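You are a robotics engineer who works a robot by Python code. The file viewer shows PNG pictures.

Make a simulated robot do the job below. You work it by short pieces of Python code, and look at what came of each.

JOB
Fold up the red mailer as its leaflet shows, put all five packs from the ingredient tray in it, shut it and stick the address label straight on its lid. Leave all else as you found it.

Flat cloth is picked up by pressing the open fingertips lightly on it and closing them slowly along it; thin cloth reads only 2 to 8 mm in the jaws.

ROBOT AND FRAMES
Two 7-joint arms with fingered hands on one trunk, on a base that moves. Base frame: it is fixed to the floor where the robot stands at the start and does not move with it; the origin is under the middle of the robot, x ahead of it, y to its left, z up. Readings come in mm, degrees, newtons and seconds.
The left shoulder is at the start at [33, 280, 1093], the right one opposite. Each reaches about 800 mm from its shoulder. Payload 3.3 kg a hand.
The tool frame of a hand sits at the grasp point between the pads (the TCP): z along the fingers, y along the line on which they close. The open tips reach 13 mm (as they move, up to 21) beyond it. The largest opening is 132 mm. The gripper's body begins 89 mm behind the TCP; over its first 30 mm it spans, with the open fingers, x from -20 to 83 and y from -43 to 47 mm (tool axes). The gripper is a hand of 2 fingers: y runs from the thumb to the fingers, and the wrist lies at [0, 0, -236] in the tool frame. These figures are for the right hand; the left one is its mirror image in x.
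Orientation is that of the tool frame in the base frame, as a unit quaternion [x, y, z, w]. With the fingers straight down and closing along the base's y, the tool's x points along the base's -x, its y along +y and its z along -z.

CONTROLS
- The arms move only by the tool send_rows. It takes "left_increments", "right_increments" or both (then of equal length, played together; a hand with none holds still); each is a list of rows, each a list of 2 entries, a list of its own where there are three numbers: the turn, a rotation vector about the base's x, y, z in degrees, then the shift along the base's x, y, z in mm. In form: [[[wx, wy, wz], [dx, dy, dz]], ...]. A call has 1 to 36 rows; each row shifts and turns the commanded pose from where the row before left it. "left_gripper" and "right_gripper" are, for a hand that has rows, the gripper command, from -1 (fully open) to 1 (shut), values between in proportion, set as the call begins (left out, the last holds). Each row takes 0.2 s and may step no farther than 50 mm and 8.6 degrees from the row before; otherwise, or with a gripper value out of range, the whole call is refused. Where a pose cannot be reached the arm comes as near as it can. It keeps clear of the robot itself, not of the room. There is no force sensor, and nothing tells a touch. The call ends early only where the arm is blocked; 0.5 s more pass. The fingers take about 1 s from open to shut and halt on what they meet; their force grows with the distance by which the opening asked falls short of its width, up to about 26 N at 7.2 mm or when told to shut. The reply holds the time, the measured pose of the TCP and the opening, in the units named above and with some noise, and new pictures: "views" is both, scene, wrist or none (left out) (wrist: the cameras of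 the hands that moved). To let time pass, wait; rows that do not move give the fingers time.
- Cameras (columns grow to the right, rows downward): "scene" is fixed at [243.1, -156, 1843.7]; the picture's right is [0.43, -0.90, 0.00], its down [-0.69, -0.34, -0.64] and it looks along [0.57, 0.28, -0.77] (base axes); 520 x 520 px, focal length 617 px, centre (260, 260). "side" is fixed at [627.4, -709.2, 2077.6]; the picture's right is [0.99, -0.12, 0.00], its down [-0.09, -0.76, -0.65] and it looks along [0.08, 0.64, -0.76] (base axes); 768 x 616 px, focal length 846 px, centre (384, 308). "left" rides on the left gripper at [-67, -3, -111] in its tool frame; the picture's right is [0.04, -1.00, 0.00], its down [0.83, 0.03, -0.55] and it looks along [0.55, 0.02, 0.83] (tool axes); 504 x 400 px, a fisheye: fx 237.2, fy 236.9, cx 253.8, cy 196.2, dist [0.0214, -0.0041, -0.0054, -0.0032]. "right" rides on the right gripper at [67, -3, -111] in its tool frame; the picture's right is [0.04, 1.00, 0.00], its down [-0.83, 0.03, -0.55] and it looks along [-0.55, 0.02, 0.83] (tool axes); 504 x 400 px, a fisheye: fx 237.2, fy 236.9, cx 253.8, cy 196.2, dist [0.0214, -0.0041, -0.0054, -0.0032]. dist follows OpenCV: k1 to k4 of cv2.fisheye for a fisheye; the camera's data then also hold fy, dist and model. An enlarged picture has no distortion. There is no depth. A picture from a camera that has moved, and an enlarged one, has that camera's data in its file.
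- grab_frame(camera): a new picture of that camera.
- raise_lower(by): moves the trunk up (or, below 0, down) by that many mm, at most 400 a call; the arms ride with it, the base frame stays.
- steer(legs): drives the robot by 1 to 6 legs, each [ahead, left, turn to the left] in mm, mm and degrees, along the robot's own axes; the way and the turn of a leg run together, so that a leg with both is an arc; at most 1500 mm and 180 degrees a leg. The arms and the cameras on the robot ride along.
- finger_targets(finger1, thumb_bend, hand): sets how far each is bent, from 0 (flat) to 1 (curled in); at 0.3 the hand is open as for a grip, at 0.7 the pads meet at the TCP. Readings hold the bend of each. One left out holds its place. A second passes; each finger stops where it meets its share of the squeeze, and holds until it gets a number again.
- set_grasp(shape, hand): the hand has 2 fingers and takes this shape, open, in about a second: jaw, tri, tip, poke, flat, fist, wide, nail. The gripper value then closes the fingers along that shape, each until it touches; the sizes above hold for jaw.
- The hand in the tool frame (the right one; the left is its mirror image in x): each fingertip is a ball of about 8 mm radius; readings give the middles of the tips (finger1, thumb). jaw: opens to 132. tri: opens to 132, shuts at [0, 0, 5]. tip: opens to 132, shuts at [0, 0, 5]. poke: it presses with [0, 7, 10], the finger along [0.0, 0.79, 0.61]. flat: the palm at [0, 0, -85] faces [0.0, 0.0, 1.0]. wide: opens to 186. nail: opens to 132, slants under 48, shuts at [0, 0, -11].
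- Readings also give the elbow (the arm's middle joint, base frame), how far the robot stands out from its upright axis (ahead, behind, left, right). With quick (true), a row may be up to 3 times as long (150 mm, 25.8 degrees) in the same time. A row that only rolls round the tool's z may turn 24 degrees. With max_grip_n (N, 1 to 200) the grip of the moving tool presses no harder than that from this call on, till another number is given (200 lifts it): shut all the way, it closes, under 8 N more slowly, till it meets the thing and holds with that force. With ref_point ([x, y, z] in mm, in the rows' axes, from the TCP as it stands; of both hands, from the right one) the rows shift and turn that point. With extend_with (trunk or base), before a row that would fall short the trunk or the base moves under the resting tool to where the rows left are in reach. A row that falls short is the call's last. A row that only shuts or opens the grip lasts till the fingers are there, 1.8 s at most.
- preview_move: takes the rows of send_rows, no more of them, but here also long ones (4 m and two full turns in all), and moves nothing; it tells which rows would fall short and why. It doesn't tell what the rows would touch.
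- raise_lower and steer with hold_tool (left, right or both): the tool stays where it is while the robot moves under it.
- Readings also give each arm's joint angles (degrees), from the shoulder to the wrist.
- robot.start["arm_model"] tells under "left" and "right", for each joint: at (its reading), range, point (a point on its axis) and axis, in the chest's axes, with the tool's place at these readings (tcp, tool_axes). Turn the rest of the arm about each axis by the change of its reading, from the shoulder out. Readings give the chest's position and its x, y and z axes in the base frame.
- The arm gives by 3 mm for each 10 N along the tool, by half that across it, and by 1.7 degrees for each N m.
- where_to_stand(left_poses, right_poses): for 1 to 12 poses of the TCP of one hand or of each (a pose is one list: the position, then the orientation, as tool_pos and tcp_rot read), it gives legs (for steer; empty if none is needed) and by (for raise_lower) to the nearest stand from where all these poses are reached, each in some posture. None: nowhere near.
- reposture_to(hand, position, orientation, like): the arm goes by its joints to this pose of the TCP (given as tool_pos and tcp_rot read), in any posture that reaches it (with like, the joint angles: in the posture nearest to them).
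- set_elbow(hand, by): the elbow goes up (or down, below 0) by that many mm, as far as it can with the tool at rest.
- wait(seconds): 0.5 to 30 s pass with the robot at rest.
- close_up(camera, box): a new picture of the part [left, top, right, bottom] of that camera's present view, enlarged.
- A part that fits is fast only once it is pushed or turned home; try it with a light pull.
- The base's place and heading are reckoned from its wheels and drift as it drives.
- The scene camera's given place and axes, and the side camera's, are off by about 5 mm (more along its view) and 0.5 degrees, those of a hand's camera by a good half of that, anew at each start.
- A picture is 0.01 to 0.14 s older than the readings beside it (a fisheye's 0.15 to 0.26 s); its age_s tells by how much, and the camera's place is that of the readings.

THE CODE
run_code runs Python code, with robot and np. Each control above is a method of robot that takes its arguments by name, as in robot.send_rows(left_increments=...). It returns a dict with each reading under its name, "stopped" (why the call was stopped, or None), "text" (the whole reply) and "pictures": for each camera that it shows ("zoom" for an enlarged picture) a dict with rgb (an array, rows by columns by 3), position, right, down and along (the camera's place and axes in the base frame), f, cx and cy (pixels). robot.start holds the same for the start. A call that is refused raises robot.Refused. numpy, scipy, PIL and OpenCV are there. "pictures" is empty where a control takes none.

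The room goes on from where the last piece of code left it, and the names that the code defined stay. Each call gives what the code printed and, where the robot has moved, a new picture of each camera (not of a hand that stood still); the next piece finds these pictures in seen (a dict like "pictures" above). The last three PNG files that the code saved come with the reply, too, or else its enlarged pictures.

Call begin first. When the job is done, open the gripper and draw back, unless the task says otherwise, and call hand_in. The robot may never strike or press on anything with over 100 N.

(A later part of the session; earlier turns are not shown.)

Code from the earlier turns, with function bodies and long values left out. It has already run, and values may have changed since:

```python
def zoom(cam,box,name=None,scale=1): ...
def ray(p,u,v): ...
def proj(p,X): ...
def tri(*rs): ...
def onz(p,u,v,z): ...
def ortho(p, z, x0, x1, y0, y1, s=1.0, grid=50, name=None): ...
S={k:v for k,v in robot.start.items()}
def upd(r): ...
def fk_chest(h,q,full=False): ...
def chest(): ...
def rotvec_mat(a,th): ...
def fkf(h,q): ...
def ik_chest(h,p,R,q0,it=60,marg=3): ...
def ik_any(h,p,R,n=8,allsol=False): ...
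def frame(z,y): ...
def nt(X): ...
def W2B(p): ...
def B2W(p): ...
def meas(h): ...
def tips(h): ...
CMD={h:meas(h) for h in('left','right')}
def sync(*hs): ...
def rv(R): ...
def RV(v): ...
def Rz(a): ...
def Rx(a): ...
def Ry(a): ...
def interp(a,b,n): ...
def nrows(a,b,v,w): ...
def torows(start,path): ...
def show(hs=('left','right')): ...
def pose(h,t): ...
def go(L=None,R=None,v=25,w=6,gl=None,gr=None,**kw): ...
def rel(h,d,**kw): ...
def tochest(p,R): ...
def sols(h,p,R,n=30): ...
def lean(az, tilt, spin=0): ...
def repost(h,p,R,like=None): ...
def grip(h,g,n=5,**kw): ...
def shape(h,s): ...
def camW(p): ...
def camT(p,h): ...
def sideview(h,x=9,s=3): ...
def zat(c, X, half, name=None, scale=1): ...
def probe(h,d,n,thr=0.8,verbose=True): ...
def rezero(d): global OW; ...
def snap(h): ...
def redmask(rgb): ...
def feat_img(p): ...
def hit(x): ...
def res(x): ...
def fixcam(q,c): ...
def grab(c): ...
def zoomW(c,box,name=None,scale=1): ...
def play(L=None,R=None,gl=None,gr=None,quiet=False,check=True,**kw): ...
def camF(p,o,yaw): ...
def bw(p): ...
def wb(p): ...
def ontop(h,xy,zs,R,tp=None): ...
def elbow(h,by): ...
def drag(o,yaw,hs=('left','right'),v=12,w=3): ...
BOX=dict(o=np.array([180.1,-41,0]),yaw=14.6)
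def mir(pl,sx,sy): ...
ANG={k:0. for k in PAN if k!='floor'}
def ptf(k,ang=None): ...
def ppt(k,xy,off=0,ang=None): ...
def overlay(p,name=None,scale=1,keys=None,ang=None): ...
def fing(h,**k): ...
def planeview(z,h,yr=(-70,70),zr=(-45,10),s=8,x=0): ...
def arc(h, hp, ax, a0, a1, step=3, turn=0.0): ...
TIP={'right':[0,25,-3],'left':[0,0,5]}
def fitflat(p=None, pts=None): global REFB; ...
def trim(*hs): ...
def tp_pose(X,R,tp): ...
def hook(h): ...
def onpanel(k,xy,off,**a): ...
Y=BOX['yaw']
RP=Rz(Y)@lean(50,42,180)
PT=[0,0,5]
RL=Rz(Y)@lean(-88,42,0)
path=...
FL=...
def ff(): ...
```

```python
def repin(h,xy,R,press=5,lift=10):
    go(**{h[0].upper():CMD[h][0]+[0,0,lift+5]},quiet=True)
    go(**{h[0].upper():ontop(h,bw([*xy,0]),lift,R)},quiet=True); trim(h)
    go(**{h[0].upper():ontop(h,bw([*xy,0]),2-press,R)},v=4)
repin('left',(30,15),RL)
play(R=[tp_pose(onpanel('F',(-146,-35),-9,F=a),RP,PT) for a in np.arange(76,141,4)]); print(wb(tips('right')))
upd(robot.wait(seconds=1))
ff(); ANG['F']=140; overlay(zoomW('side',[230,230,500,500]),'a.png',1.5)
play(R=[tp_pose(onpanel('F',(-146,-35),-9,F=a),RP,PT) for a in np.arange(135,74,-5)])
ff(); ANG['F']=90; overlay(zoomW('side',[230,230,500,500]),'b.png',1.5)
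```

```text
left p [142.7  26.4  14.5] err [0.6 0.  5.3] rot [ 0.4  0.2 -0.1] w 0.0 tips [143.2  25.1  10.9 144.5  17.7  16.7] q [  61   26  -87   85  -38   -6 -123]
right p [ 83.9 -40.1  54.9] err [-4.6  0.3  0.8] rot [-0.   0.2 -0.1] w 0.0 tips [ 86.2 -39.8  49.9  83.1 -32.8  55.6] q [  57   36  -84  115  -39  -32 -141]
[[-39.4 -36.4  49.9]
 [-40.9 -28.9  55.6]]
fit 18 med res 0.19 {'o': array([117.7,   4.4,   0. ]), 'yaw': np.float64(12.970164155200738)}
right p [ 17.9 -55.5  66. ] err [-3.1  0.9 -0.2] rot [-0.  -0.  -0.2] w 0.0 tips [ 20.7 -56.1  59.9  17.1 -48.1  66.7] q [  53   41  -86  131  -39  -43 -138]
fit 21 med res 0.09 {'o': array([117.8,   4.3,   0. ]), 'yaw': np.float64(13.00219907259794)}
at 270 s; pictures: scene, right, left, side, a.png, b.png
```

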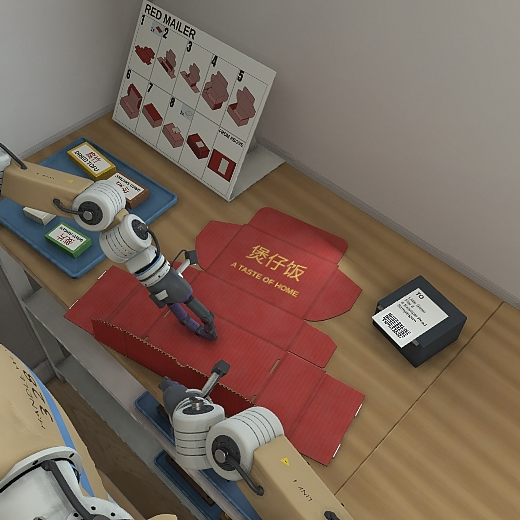

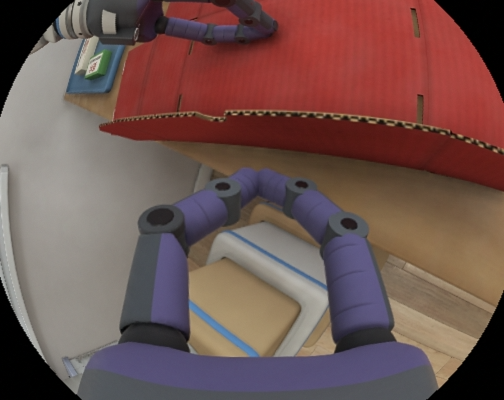

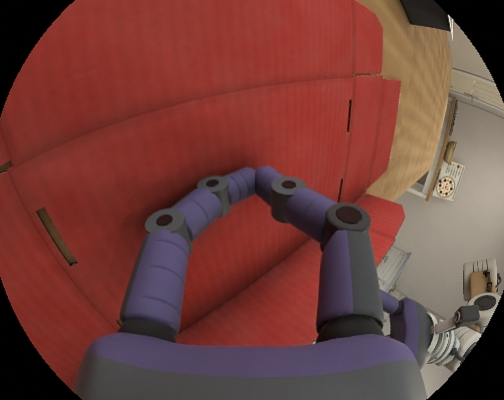

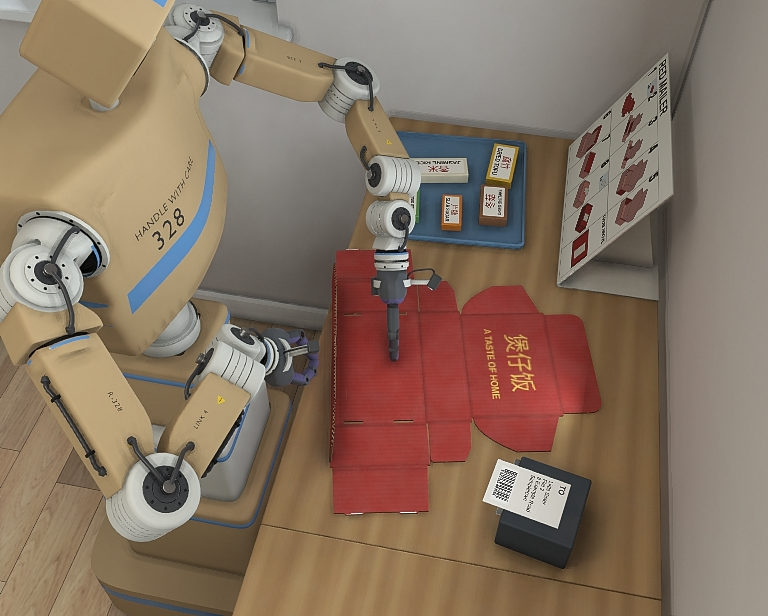

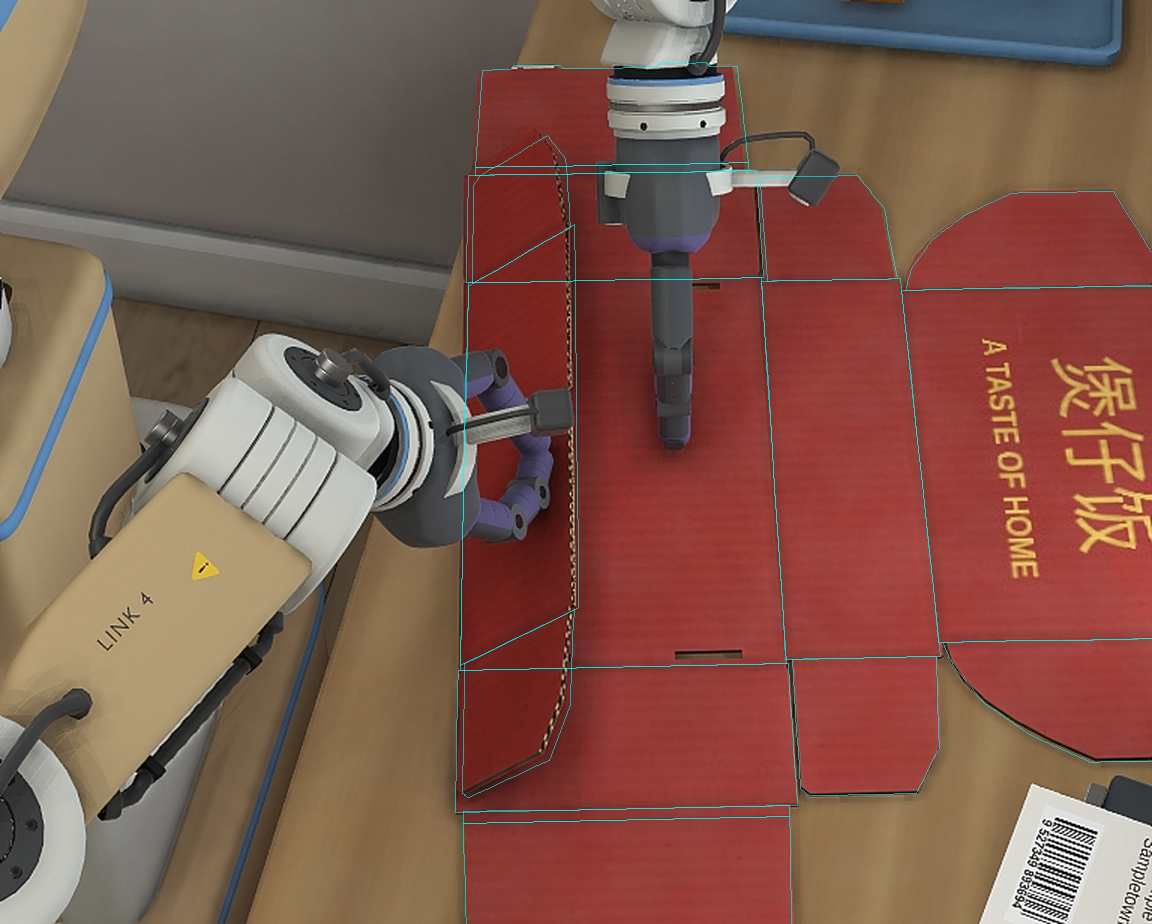

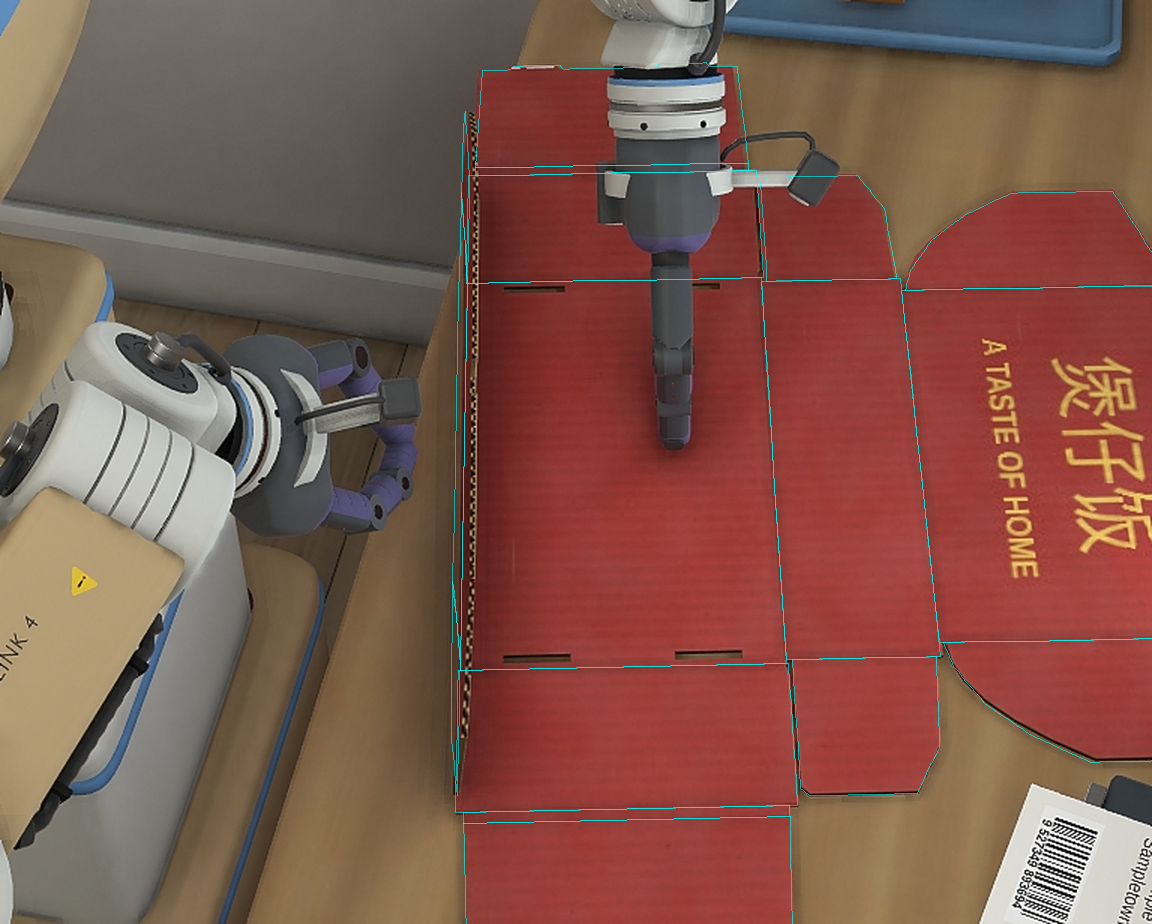

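```python
ANG['F']=95; Y=BOX['yaw']
TH_=[0,-75,5]
RT=Rz(Y)@lean(-80,62,-80)
print(RT)
for a in (10,50,90,115,145):
    X=onpanel('B',(188,128),-9,B=a)
    s=sols('left',*tp_pose(X,RT,TH_),14); print(a,X,[(round(a),b.round(),c.round()) for a,b,c in s[:2]])
RG=Rz(Y)@lean(90,35,90)
for X in ([-75,0,55],[-48,0,170]):
    s=sols('right',*tp_pose(bw(X),RG,PT),12); print(X,[(round(a),b.round()) for a,b,c in s[:2]])
RHo=Rz(Y)@lean(70,42,90)
s=sols('right',*tp_pose(bw([10,30,10]),RHo,PT),12); print([(round(a),b.round()) for a,b,c in s[:2]])
```

```text
[[-0.2  0.9  0.3]
 [ 0.4  0.4 -0.8]
 [-0.9 -0.  -0.5]]
10 [272.1 171.3  11. ] []
50 [241.3 164.2  78. ] [(26, array([ 68.,  24., -92.,  28., -26.,  52., 138.]), array([ -3., 376., 323.])), (14, array([ 69.,  19., -89.,  16., -35.,  56., 128.]), array([  6., 349., 323.]))]
90 [175.7 149.1 109.1] [(31, array([ 50.,  40., -48.,  68., -53.,  19., 125.]), array([-66., 451., 288.])), (25, array([ 47.,  37., -40.,  66., -59.,  15., 120.]), array([-66., 442., 278.]))]
115 [130.4 138.6 102.8] [(31, array([ 53.,  51., -72.,  88., -29.,  19., 141.]), array([-93., 493., 313.])), (29, array([ 36.,  42., -36.,  83., -55.,  10., 126.]), array([-106.,  464.,  258.]))]
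145 [ 85.8 128.3  70.4] [(7, array([  84.,   47., -140.,   95.,   22.,   14.,  162.]), array([-50., 482., 383.])), (5, array([ 19.,  23.,   1.,  85., -79., -10., 110.]), array([-148.,  396.,  183.]))]
[-75, 0, 55] [(16, array([ 61.,  22., -73.,  95., -68.,  -5., -40.])), (7, array([ 55.,  20., -62.,  93., -77., -10., -44.]))]
[-48, 0, 170] [(35, array([ 104.,   21., -112.,  103.,  -37.,   20.,  -13.])), (27, array([ 91.,  23., -91., 100., -57.,  14., -21.]))]
[(39, array([  72.,   16., -108.,   82.,  -25.,    1.,  -42.])), (21, array([  81.,   11., -126.,   83.,  -10.,    3.,  -30.]))]
at 270 s; pictures: none, as the robot has not moved
```

```python
go(L=CMD['left'][0]+[0,0,30],R=CMD['right'][0]+[0,0,45],quiet=True)
go(L=([140,230,150],lean(-60,40,0)),R=tp_pose(bw([-75,0,125]),RP,PT),quiet=True)
go(R=tp_pose(bw([-75,0,110]),RG,PT),gr=0.45,w=8); grip('right',0.45,n=3,quiet=True); trim('right')
go(R=tp_pose(bw([-75,0,54]),RG,PT),v=12); print(wb(tips('right')))
grip('right',1,n=6); print(wb(tips('right')))
```

```text
right p [ 42.9 -13.4 113.7] err [-2.5  2.  -0.4] rot [-0.2  0.4  0.1] w 36.1 tips [ 17.4 -16.7 110.1  68.2  -4.  108.9] q [ 70  24 -74 104 -70  -1 -28]
right p [ 42.7 -17.2  57. ] err [-2.6 -1.9 -1.1] rot [-0.2  0.1 -0. ] w 36.1 tips [ 17.3 -20.5  53.3  68.1  -7.9  52.3] q [ 63  24 -78  98 -64  -4 -38]
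[[-103.5   -1.6   53.3]
 [ -51.2   -0.7   52.3]]
right p [ 42.5 -17.2  57.1] err [-2.8 -1.8 -1. ] rot [-0.2  0.2  0.2] w 0.0 tips [ 35.1 -16.5  53.2  48.  -14.   53.7] q [ 63  24 -78  98 -64  -4 -38]
[[-85.3  -1.7  53.2]
 [-72.1  -2.2  53.7]]
at 282 s; pictures: scene, right, left, side
```

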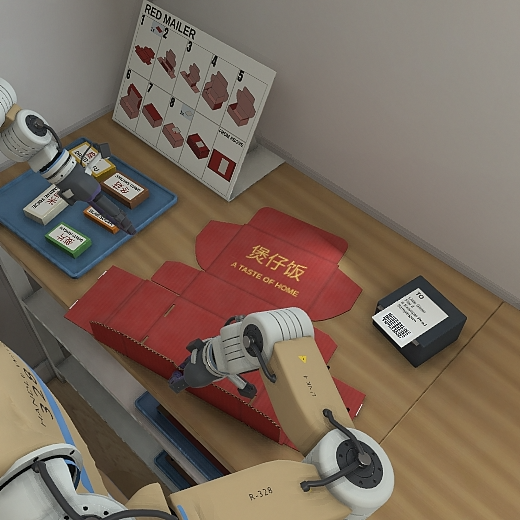

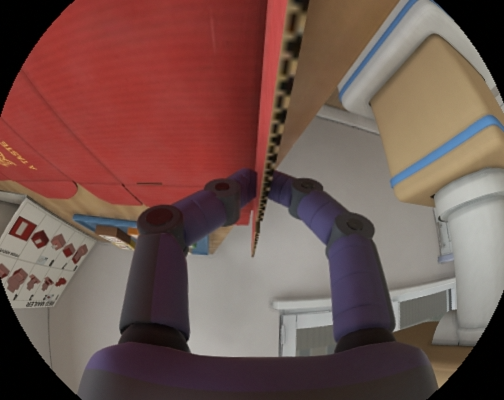

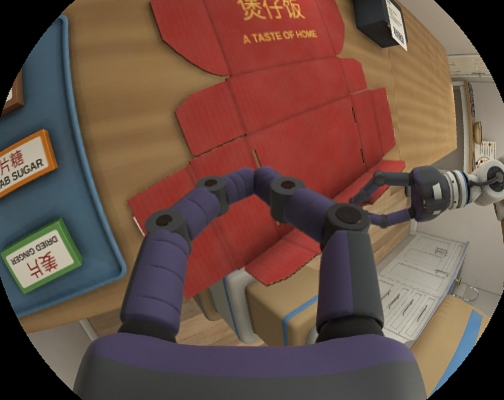

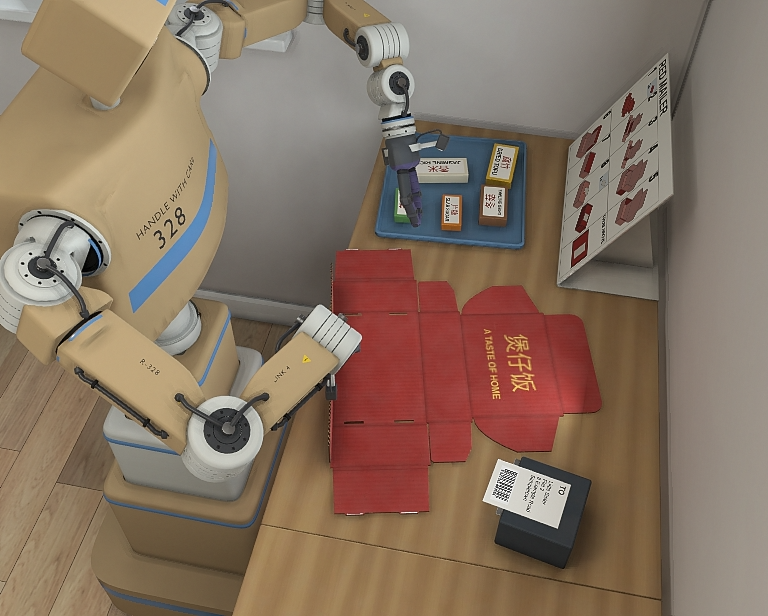

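```python
d=Rz(Y)@[-22,0,0]
go(R=CMD['right'][0]+d,v=6)
ff()
grip('left',-1,n=8,quiet=True); fing('left',finger1=1.0)
RT=Rz(Y)@lean(-72,62,-72)
repost('left',*tp_pose(bw([150,200,190]),RT,TH_),like=[60,35,-70,60,-40,35,135])
```

```text
right p [ 21.  -21.4  56.9] err [-3.  -1.1 -1.2] rot [-0.2  0.2  0.2] w 0.0 tips [ 13.5 -20.7  53.   26.5 -18.3  53.5] q [ 62  26 -78 104 -64  -7 -35]
fit 20 med res 0.28 {'o': array([98.6, -1.7,  0. ]), 'yaw': np.float64(12.921272482297324)}
{'finger1': 1.0} [[0.0, -21.7, -43.3], [-0.7, -74.5, 4.1]] [1.0, 0.3]
left p [263.4 269.7 192. ] err [ 1.2  0.5 -0.3] rot [-0.   0.   0.2] w 56.7 tips [224.7 291.8 212.9 201.9 226.9 190.5] q [ 56  54 -50  77 -52  22 138]
at 292 s; pictures: scene, right, left, side, 409_zoom.png
```

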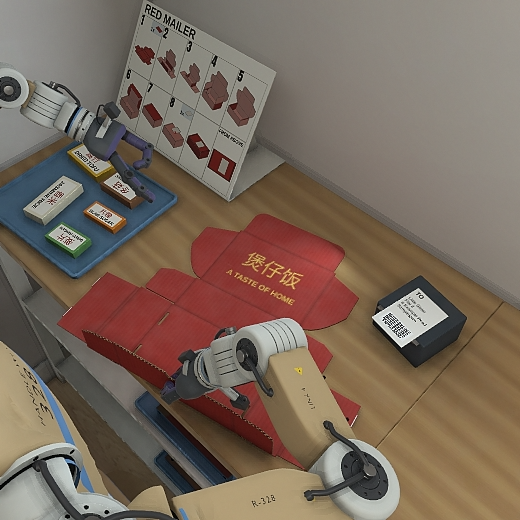

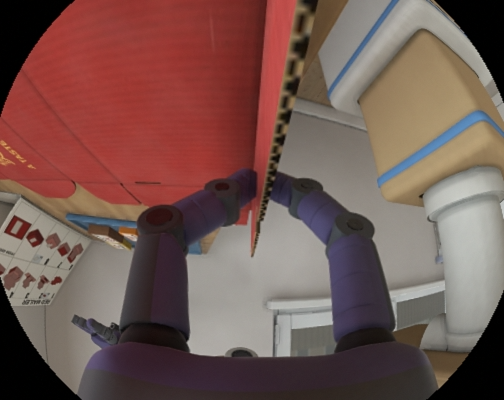

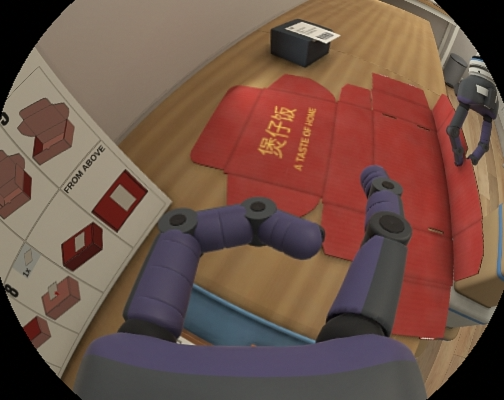

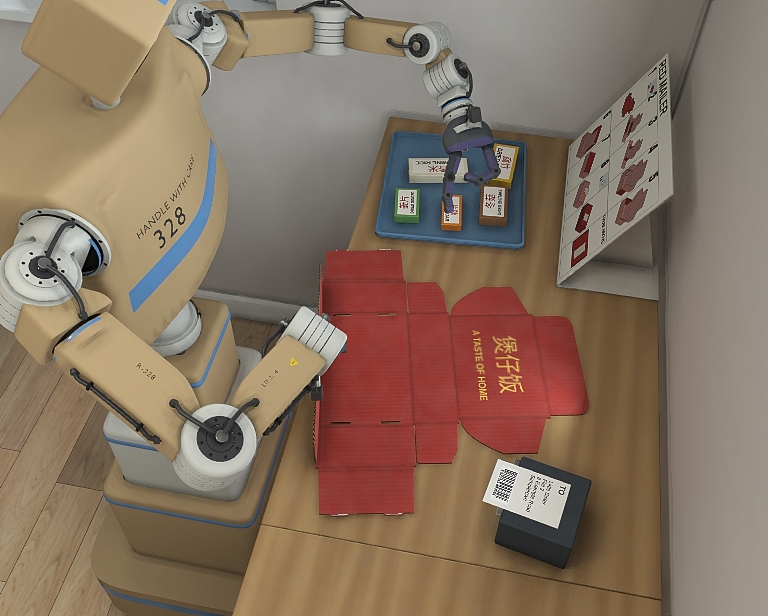

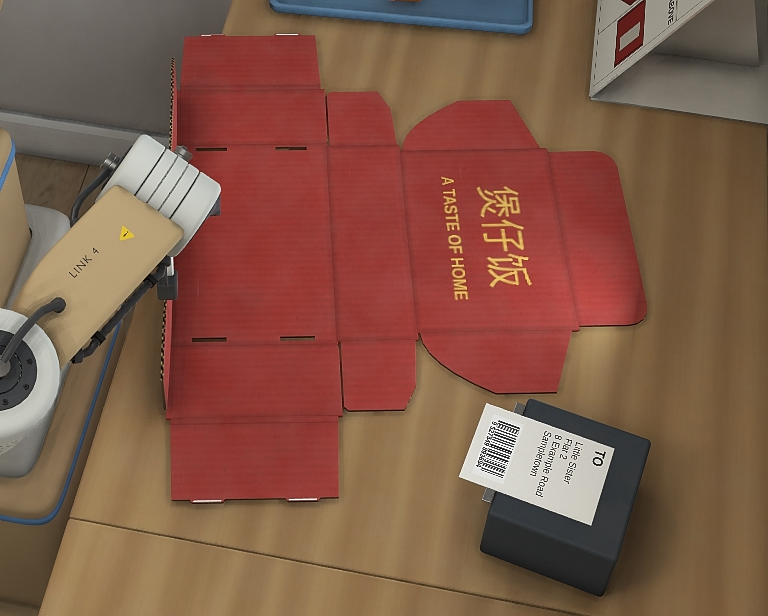

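```python
TIP['right']=PT
R_down=CMD['right']
play(R=arc('right',[382,0,0],[0,1,0],0,16,step=1.5,turn=0.7))
zoomW('side',[240,170,640,560],'a.png',1.3)
```

```text
right p [ 55.1 -15.  183.4] err [-1.5 -2.1  1. ] rot [-0.1  0.  -0.2] w 0.0 tips [ 47.4 -14.5 181.   59.8 -12.  178.9] q [ 86  20 -81  94 -71  21 -21]
at 295 s; pictures: scene, right, side, a.png
```

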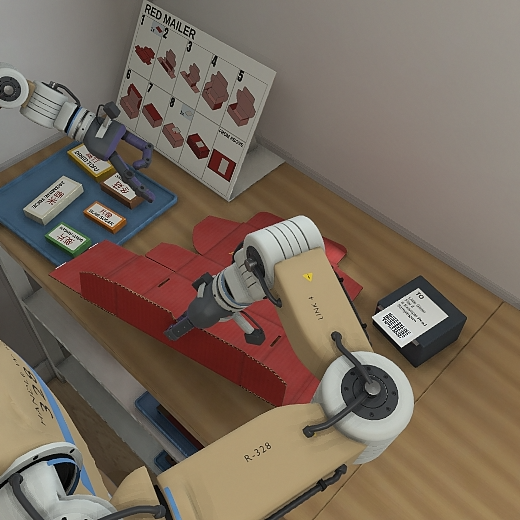

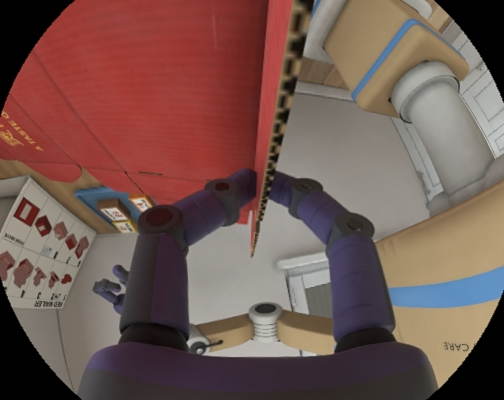

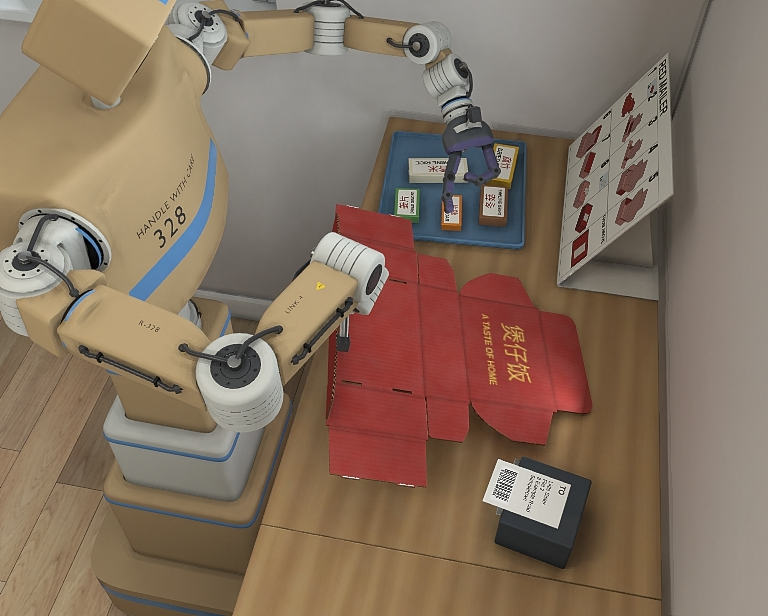

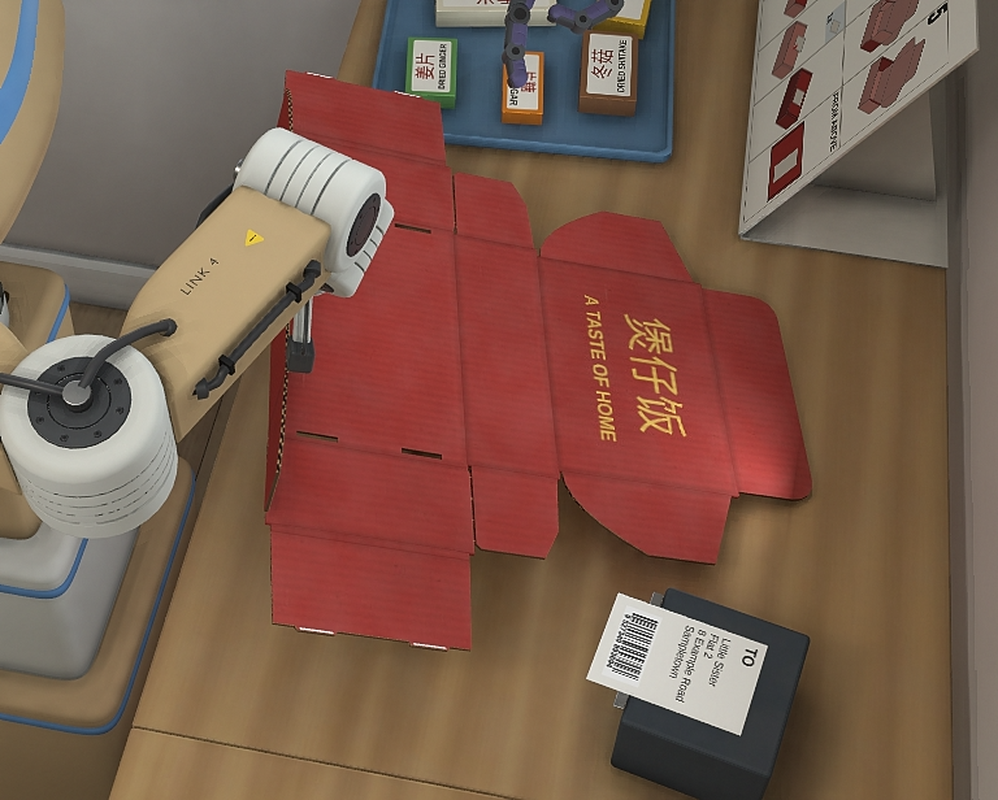

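```python
z1=zoomW('side',[240,170,640,560])
def onplane(p,u,v,o,n):
    a,d=ray(p,u,v); return a+d*((np.array(o)-a)@n)/(d@n)
ey=Rz(BOX['yaw'])[:,1]
for nm,(u,v),y in [('lidhinge L',(541,258),113),('flap corner',(603,212),182),('flap c2',(660,221),182),('ear',(515,183),197),('backhinge',(455,233),122)]:
    print(nm,wb(onplane(z1,u/1.3,v/1.3,bw([0,y,0]),ey)))
go(L=tp_pose(bw([190,200,40]),RT,TH_)); trim('left')
p=grab('left'); overlay(p,'a.png',2,keys=['lid','fL','B','eBL'])
```

```text
lidhinge L [172.  113.   57.7]
flap corner [235.5 182.   40.7]
flap c2 [289.5 182.   27.1]
ear [154.6 197.   65.2]
backhinge [ 95.9 122.   82.5]
left p [303.1 279.1  42.8] err [2.  1.  0.5] rot [ 0.   0.1 -0.2] w 56.7 tips [264.6 301.5  63.8 241.3 236.7  41.3] q [ 62  26 -86  17 -29  57 130]
at 297 s; pictures: scene, left, side, a.png
```

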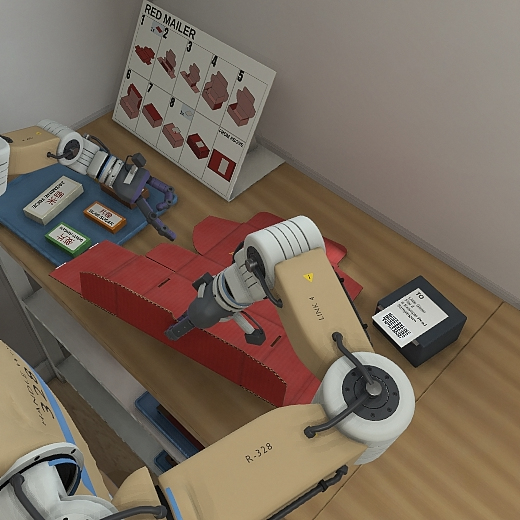

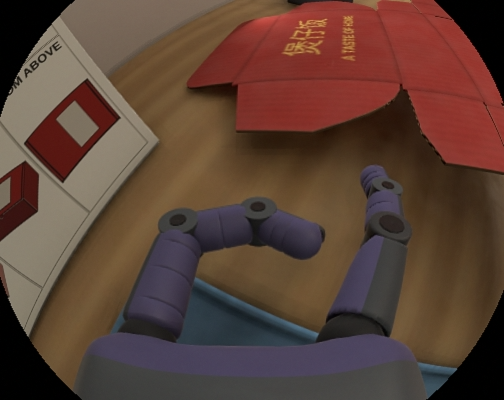

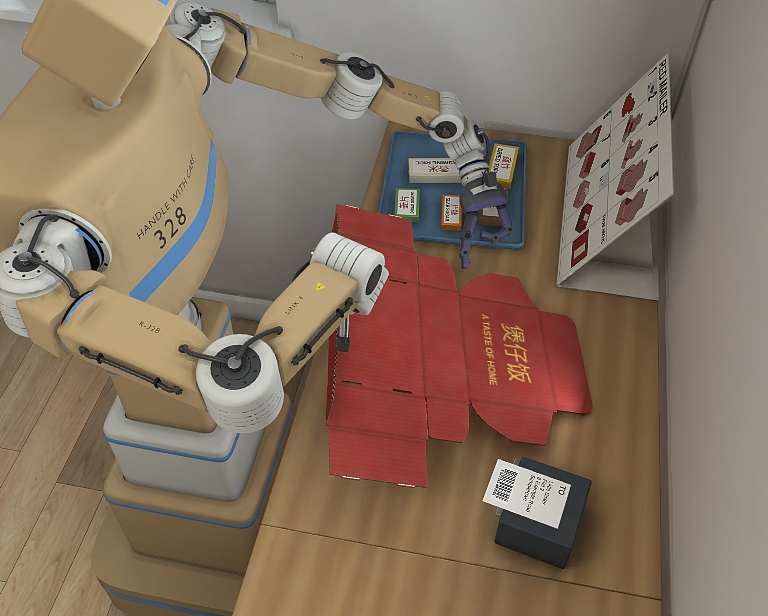

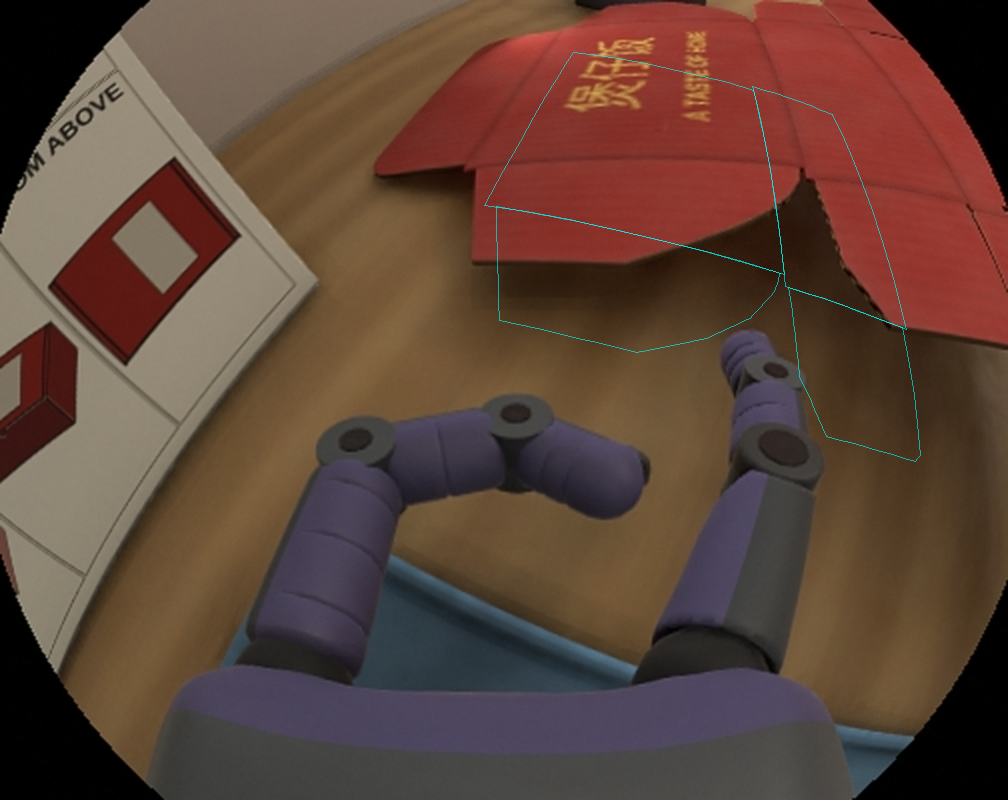

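```python
r=upd(robot.raise_lower(by=-50,hold_tool='both')); print(r['stopped'],B2W(S['chest position'])); show()
go(L=tp_pose(bw([203,175,28]),RT,TH_),v=10)
go(L=tp_pose(bw([205,142,28]),RT,TH_),v=8); print(wb(tips('left')))
```

```text
None [-268.9    2.9  378.4]
left p [303.6 279.4  43.1] err [0.4 0.3 0.3] rot [0.1 0.2 0. ] w 56.7 tips [265.  301.5  64.2 241.9 236.7  41.7] q [ 64  35 -61  31 -55  37 112]
right p [ 54.4 -14.6 181.6] err [-2.1 -1.8 -0.8] rot [-0.2 -0.1 -0.1] w 0.0 tips [ 46.7 -14.2 179.2  59.2 -11.7 177.1] q [ 93  20 -78  95 -74  26 -17]
left p [319.4 258.2  31.7] err [-0.   1.5  1.4] rot [-0.   0.2 -0.2] w 56.7 tips [280.9 280.5  52.7 257.6 215.7  30.4] q [ 67  28 -72  22 -47  45 118]
left p [329.5 224.4  31.1] err [ 0.8 -0.5  0.8] rot [ 0.1  0.1 -0.2] w 56.7 tips [291.  246.7  52.1 267.8 182.   29.7] q [ 66  24 -70  22 -46  41 118]
[[243.  199.1  52.1]
 [205.9 141.2  29.7]]
at 301 s; pictures: scene, left, side
```

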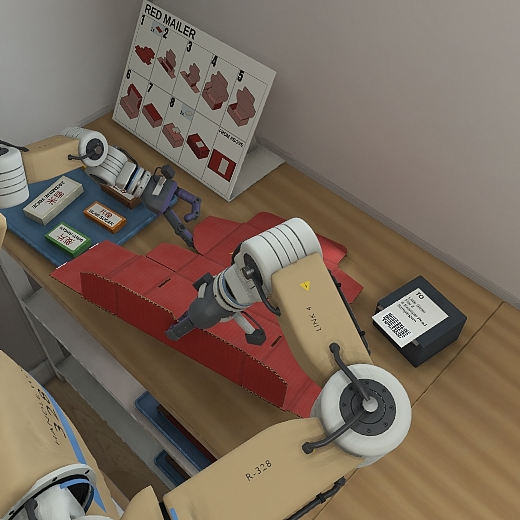

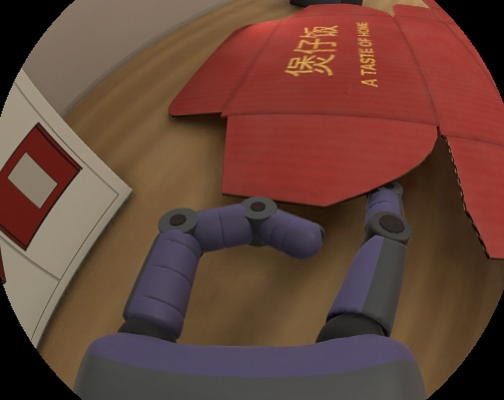

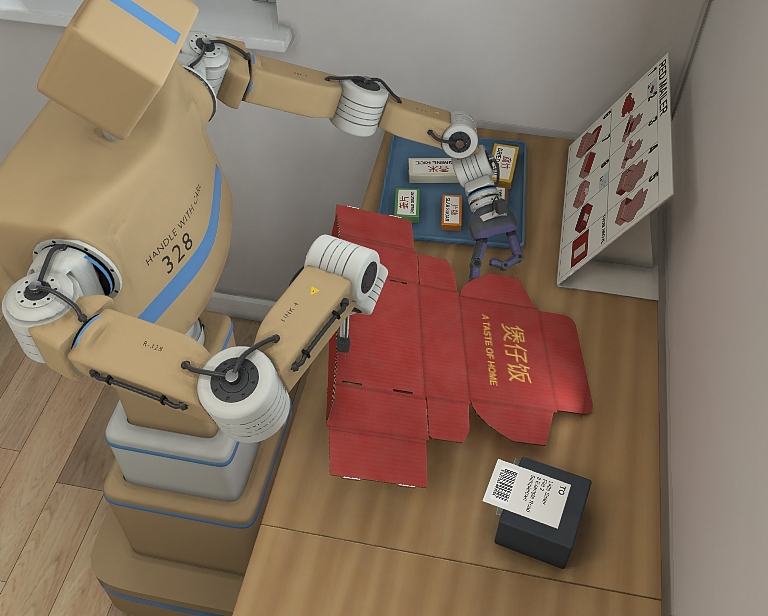

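```python
play(R=arc('right',[382,0,0],[0,1,0],16,0,step=1.5,turn=0.7))
zoomW('side',[240,170,640,560],'a.png',1.3)
```

```text
right p [ 23.8 -22.6  58.7] err [-0.1 -2.3  0.6] rot [-0.1 -0.2 -0.1] w 0.0 tips [ 17.7 -21.5  55.   29.3 -19.5  55.4] q [ 77  28 -87 112 -58  -1 -22]
at 304 s; pictures: scene, right, side, a.png
```

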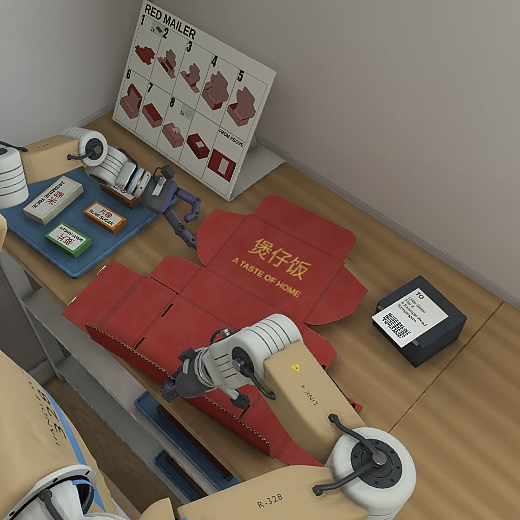

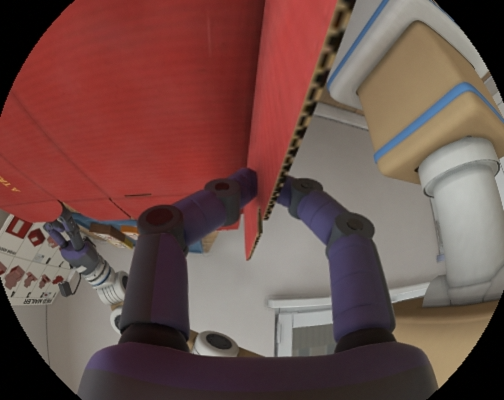

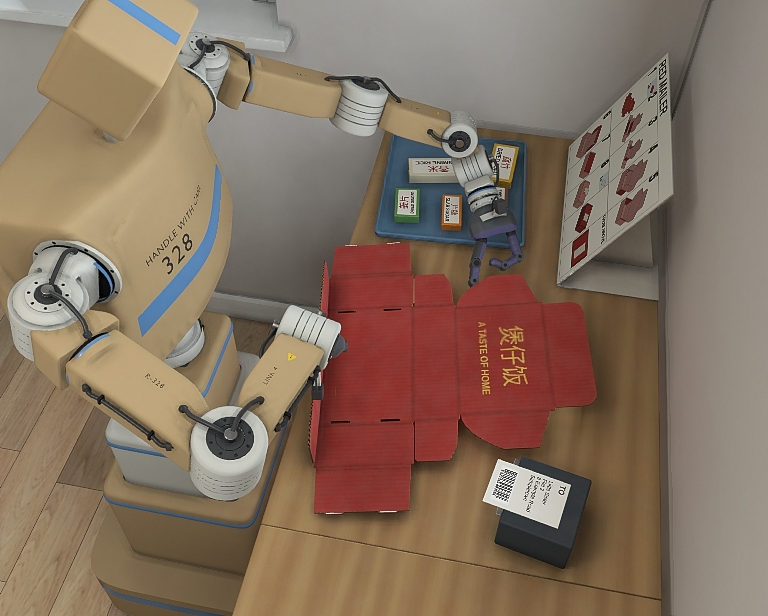

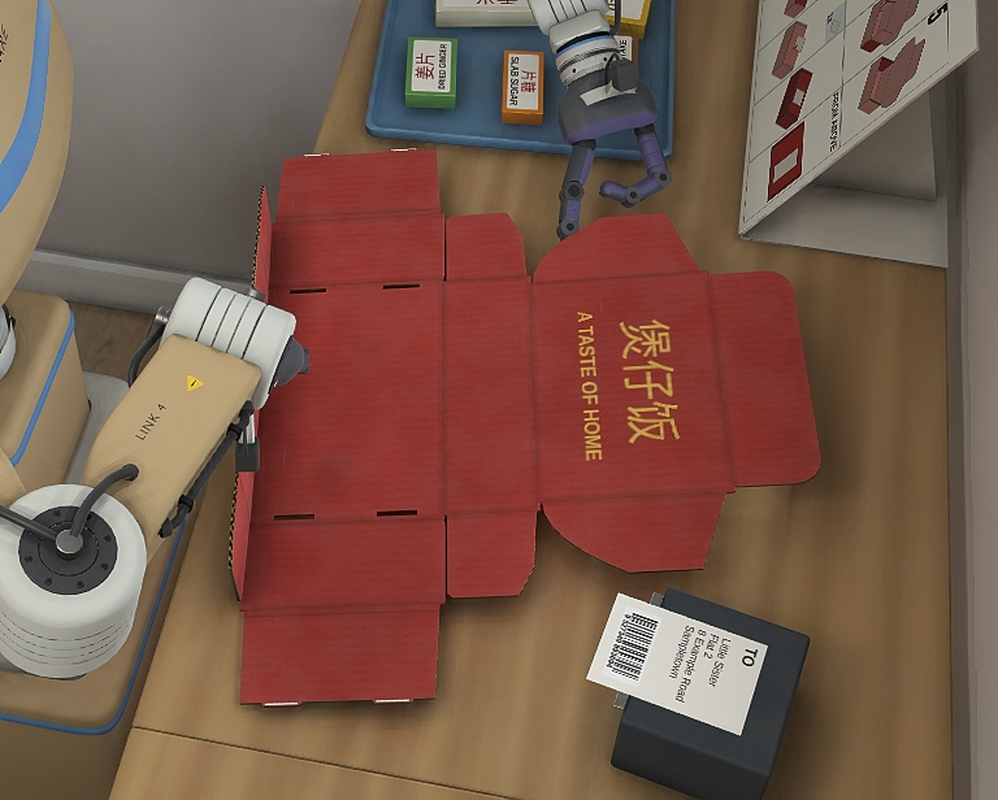

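```python
grip('right',0.5,n=5,quiet=True)
go(R=CMD['right'][0]+Rz(Y)@[0,-20,55],v=15,quiet=True)
BOX['o']=np.array([104,-1,0.]);BOX['yaw']=11.5;Y=11.5
RHo=Rz(Y)@lean(70,42,90)
go(R=tp_pose(bw([10,30,110]),RHo,PT),gr=1,quiet=True); grip('right',1,n=2,quiet=True)
go(R=ontop('right',bw([10,30,0]),25,RHo)); trim('right')
go(R=ontop('right',bw([10,30,0]),-3,RHo),v=4)
ff(); ANG['B']=20
overlay(zoomW('side',[240,170,640,560]),'a.png',1.3)
```

```text
right p [108.1  28.   36.5] err [-2.8  0.7 -1.3] rot [-0.  -0.   0.1] w 0.2 tips [105.   31.   31.8 114.   31.1  34.7] q [ 71  23 -88  98 -44 -10 -38]
right p [111.7  26.6  14.3] err [ 0.8 -0.7  4.5] rot [ 0.2 -0.1  0.2] w 0.2 tips [108.6  29.7   9.7 117.6  30.4  12.5] q [ 69  23 -90  95 -41  -9 -42]
fit 20 med res 0.59 {'o': array([104.5,  -3.9,   0. ]), 'yaw': np.float64(9.703884011330285)}
at 312 s; pictures: scene, right, side, a.png
```

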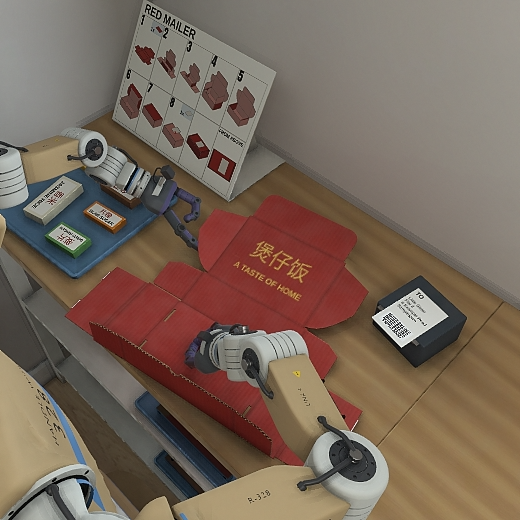

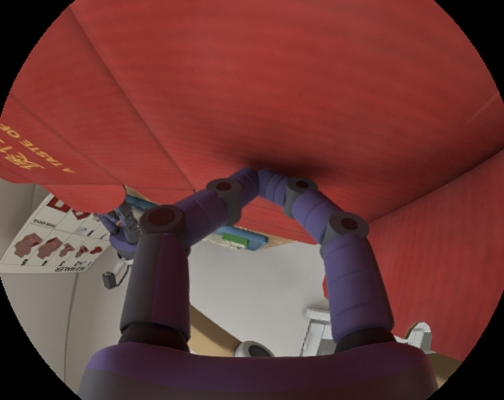

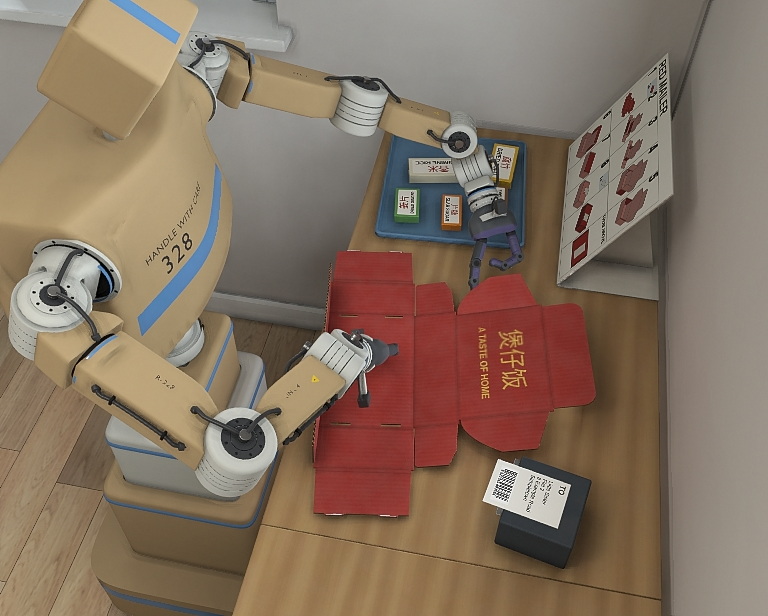

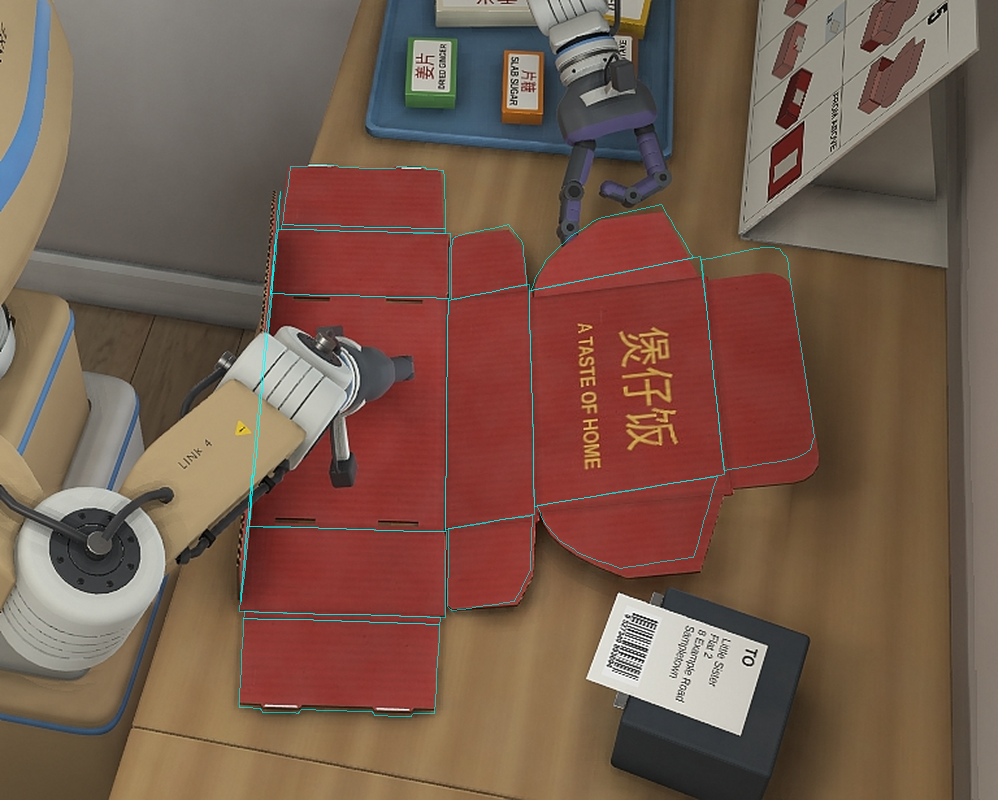

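```python
def bpath(a0,a1,step=4,d=195,y=135): return [tp_pose(onpanel('B',(d,y),-9,B=a),RT,TH_) for a in np.linspace(a0,a1,int(abs(a1-a0)/step)+2)]
go(L=bpath(20,20)[0],v=6)
play(L=bpath(20,68)); print(wb(tips('left')))
FL=[(sx*a,sy*b) for sx in(1,-1) for sy in(1,-1) for a,b in[(26,117),(59,117),(75,284),(81,200)]]
ff(); ANG['B']=58
overlay(zoomW('side',[240,170,640,560]),'a.png',1.3)
```

```text
left p [332.7 205.6  35.9] err [0.5 1.8 1.6] rot [ 0.2 -0.  -0.4] w 55.7 tips [294.2 228.   56.9 271.5 164.2  33.7] q [ 66  23 -64  25 -48  35 116]
left p [270.7 194.6 108.8] err [-2.6  0.8  2.1] rot [ 0.2 -0.2 -0. ] w 54.9 tips [232.  216.7 129.7 213.2 153.9 105.7] q [ 47  39 -33  77 -59   5 132]
[[162.8 195.9 129.7]
 [133.8 137.2 105.7]]
fit 11 med res 0.35 {'o': array([104.1,  -6.7,   0. ]), 'yaw': np.float64(7.614658485110018)}
at 317 s; pictures: scene, left, side, a.png
```

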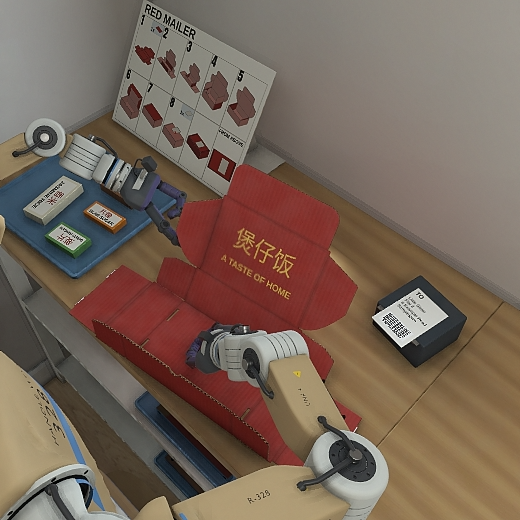

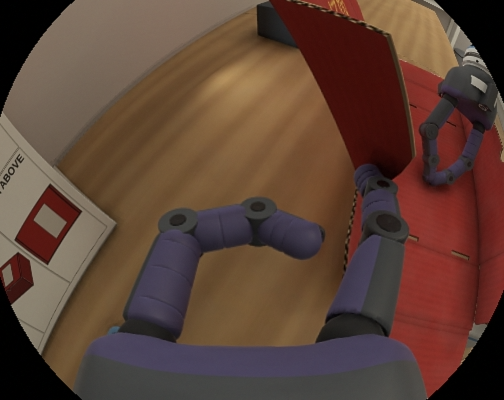

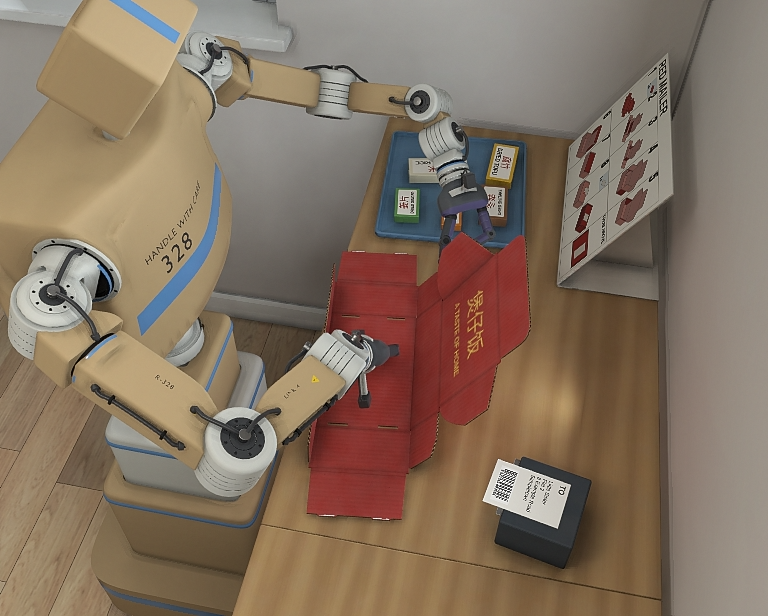

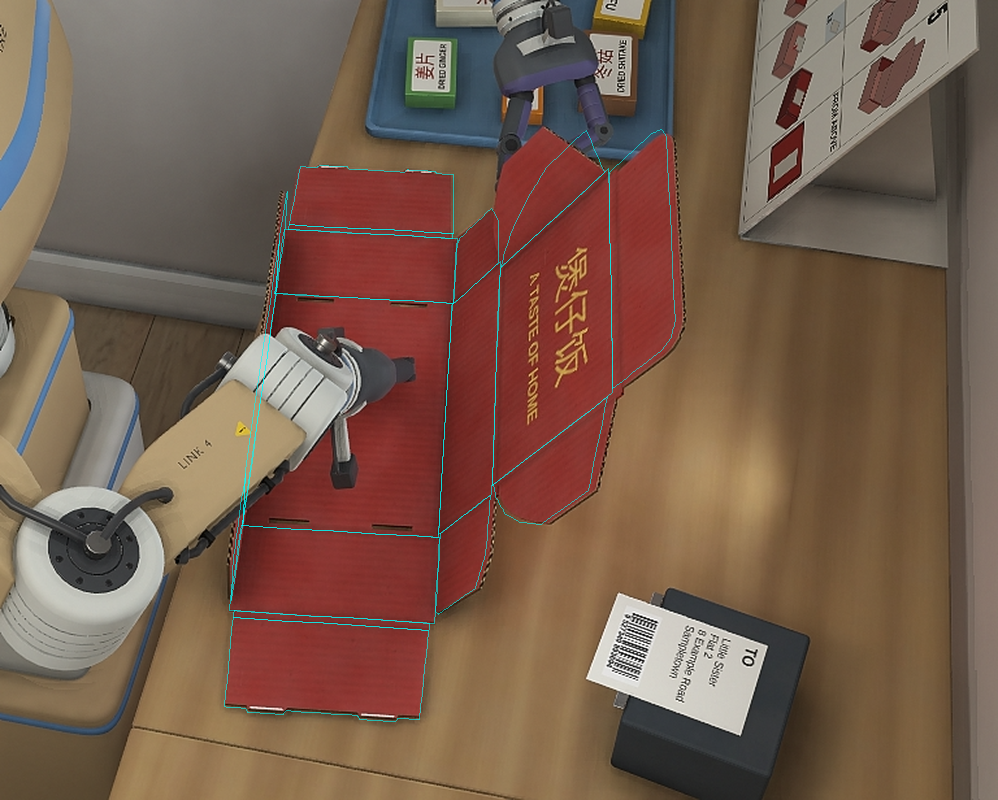

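```python
play(L=bpath(68,112,y=130)); print(wb(tips('left')))
ff(); ANG['B']=102
overlay(zoomW('side',[240,150,640,540]),'a.png',1.3)
```

```text
left p [193.2 170.8 113.7] err [-0.5  0.2  0.3] rot [0.2 0.1 0.1] w 56.5 tips [154.5 192.8 134.7 131.3 128.5 111.5] q [ 31  45 -25 105 -56  -3 144]
[[ 76.4 191.1 134.7]
 [ 44.9 130.3 111.5]]
fit 14 med res 0.4 {'o': array([104.3,  -6.5,   0. ]), 'yaw': np.float64(7.543245394674936)}
at 320 s; pictures: scene, left, side, a.png
```

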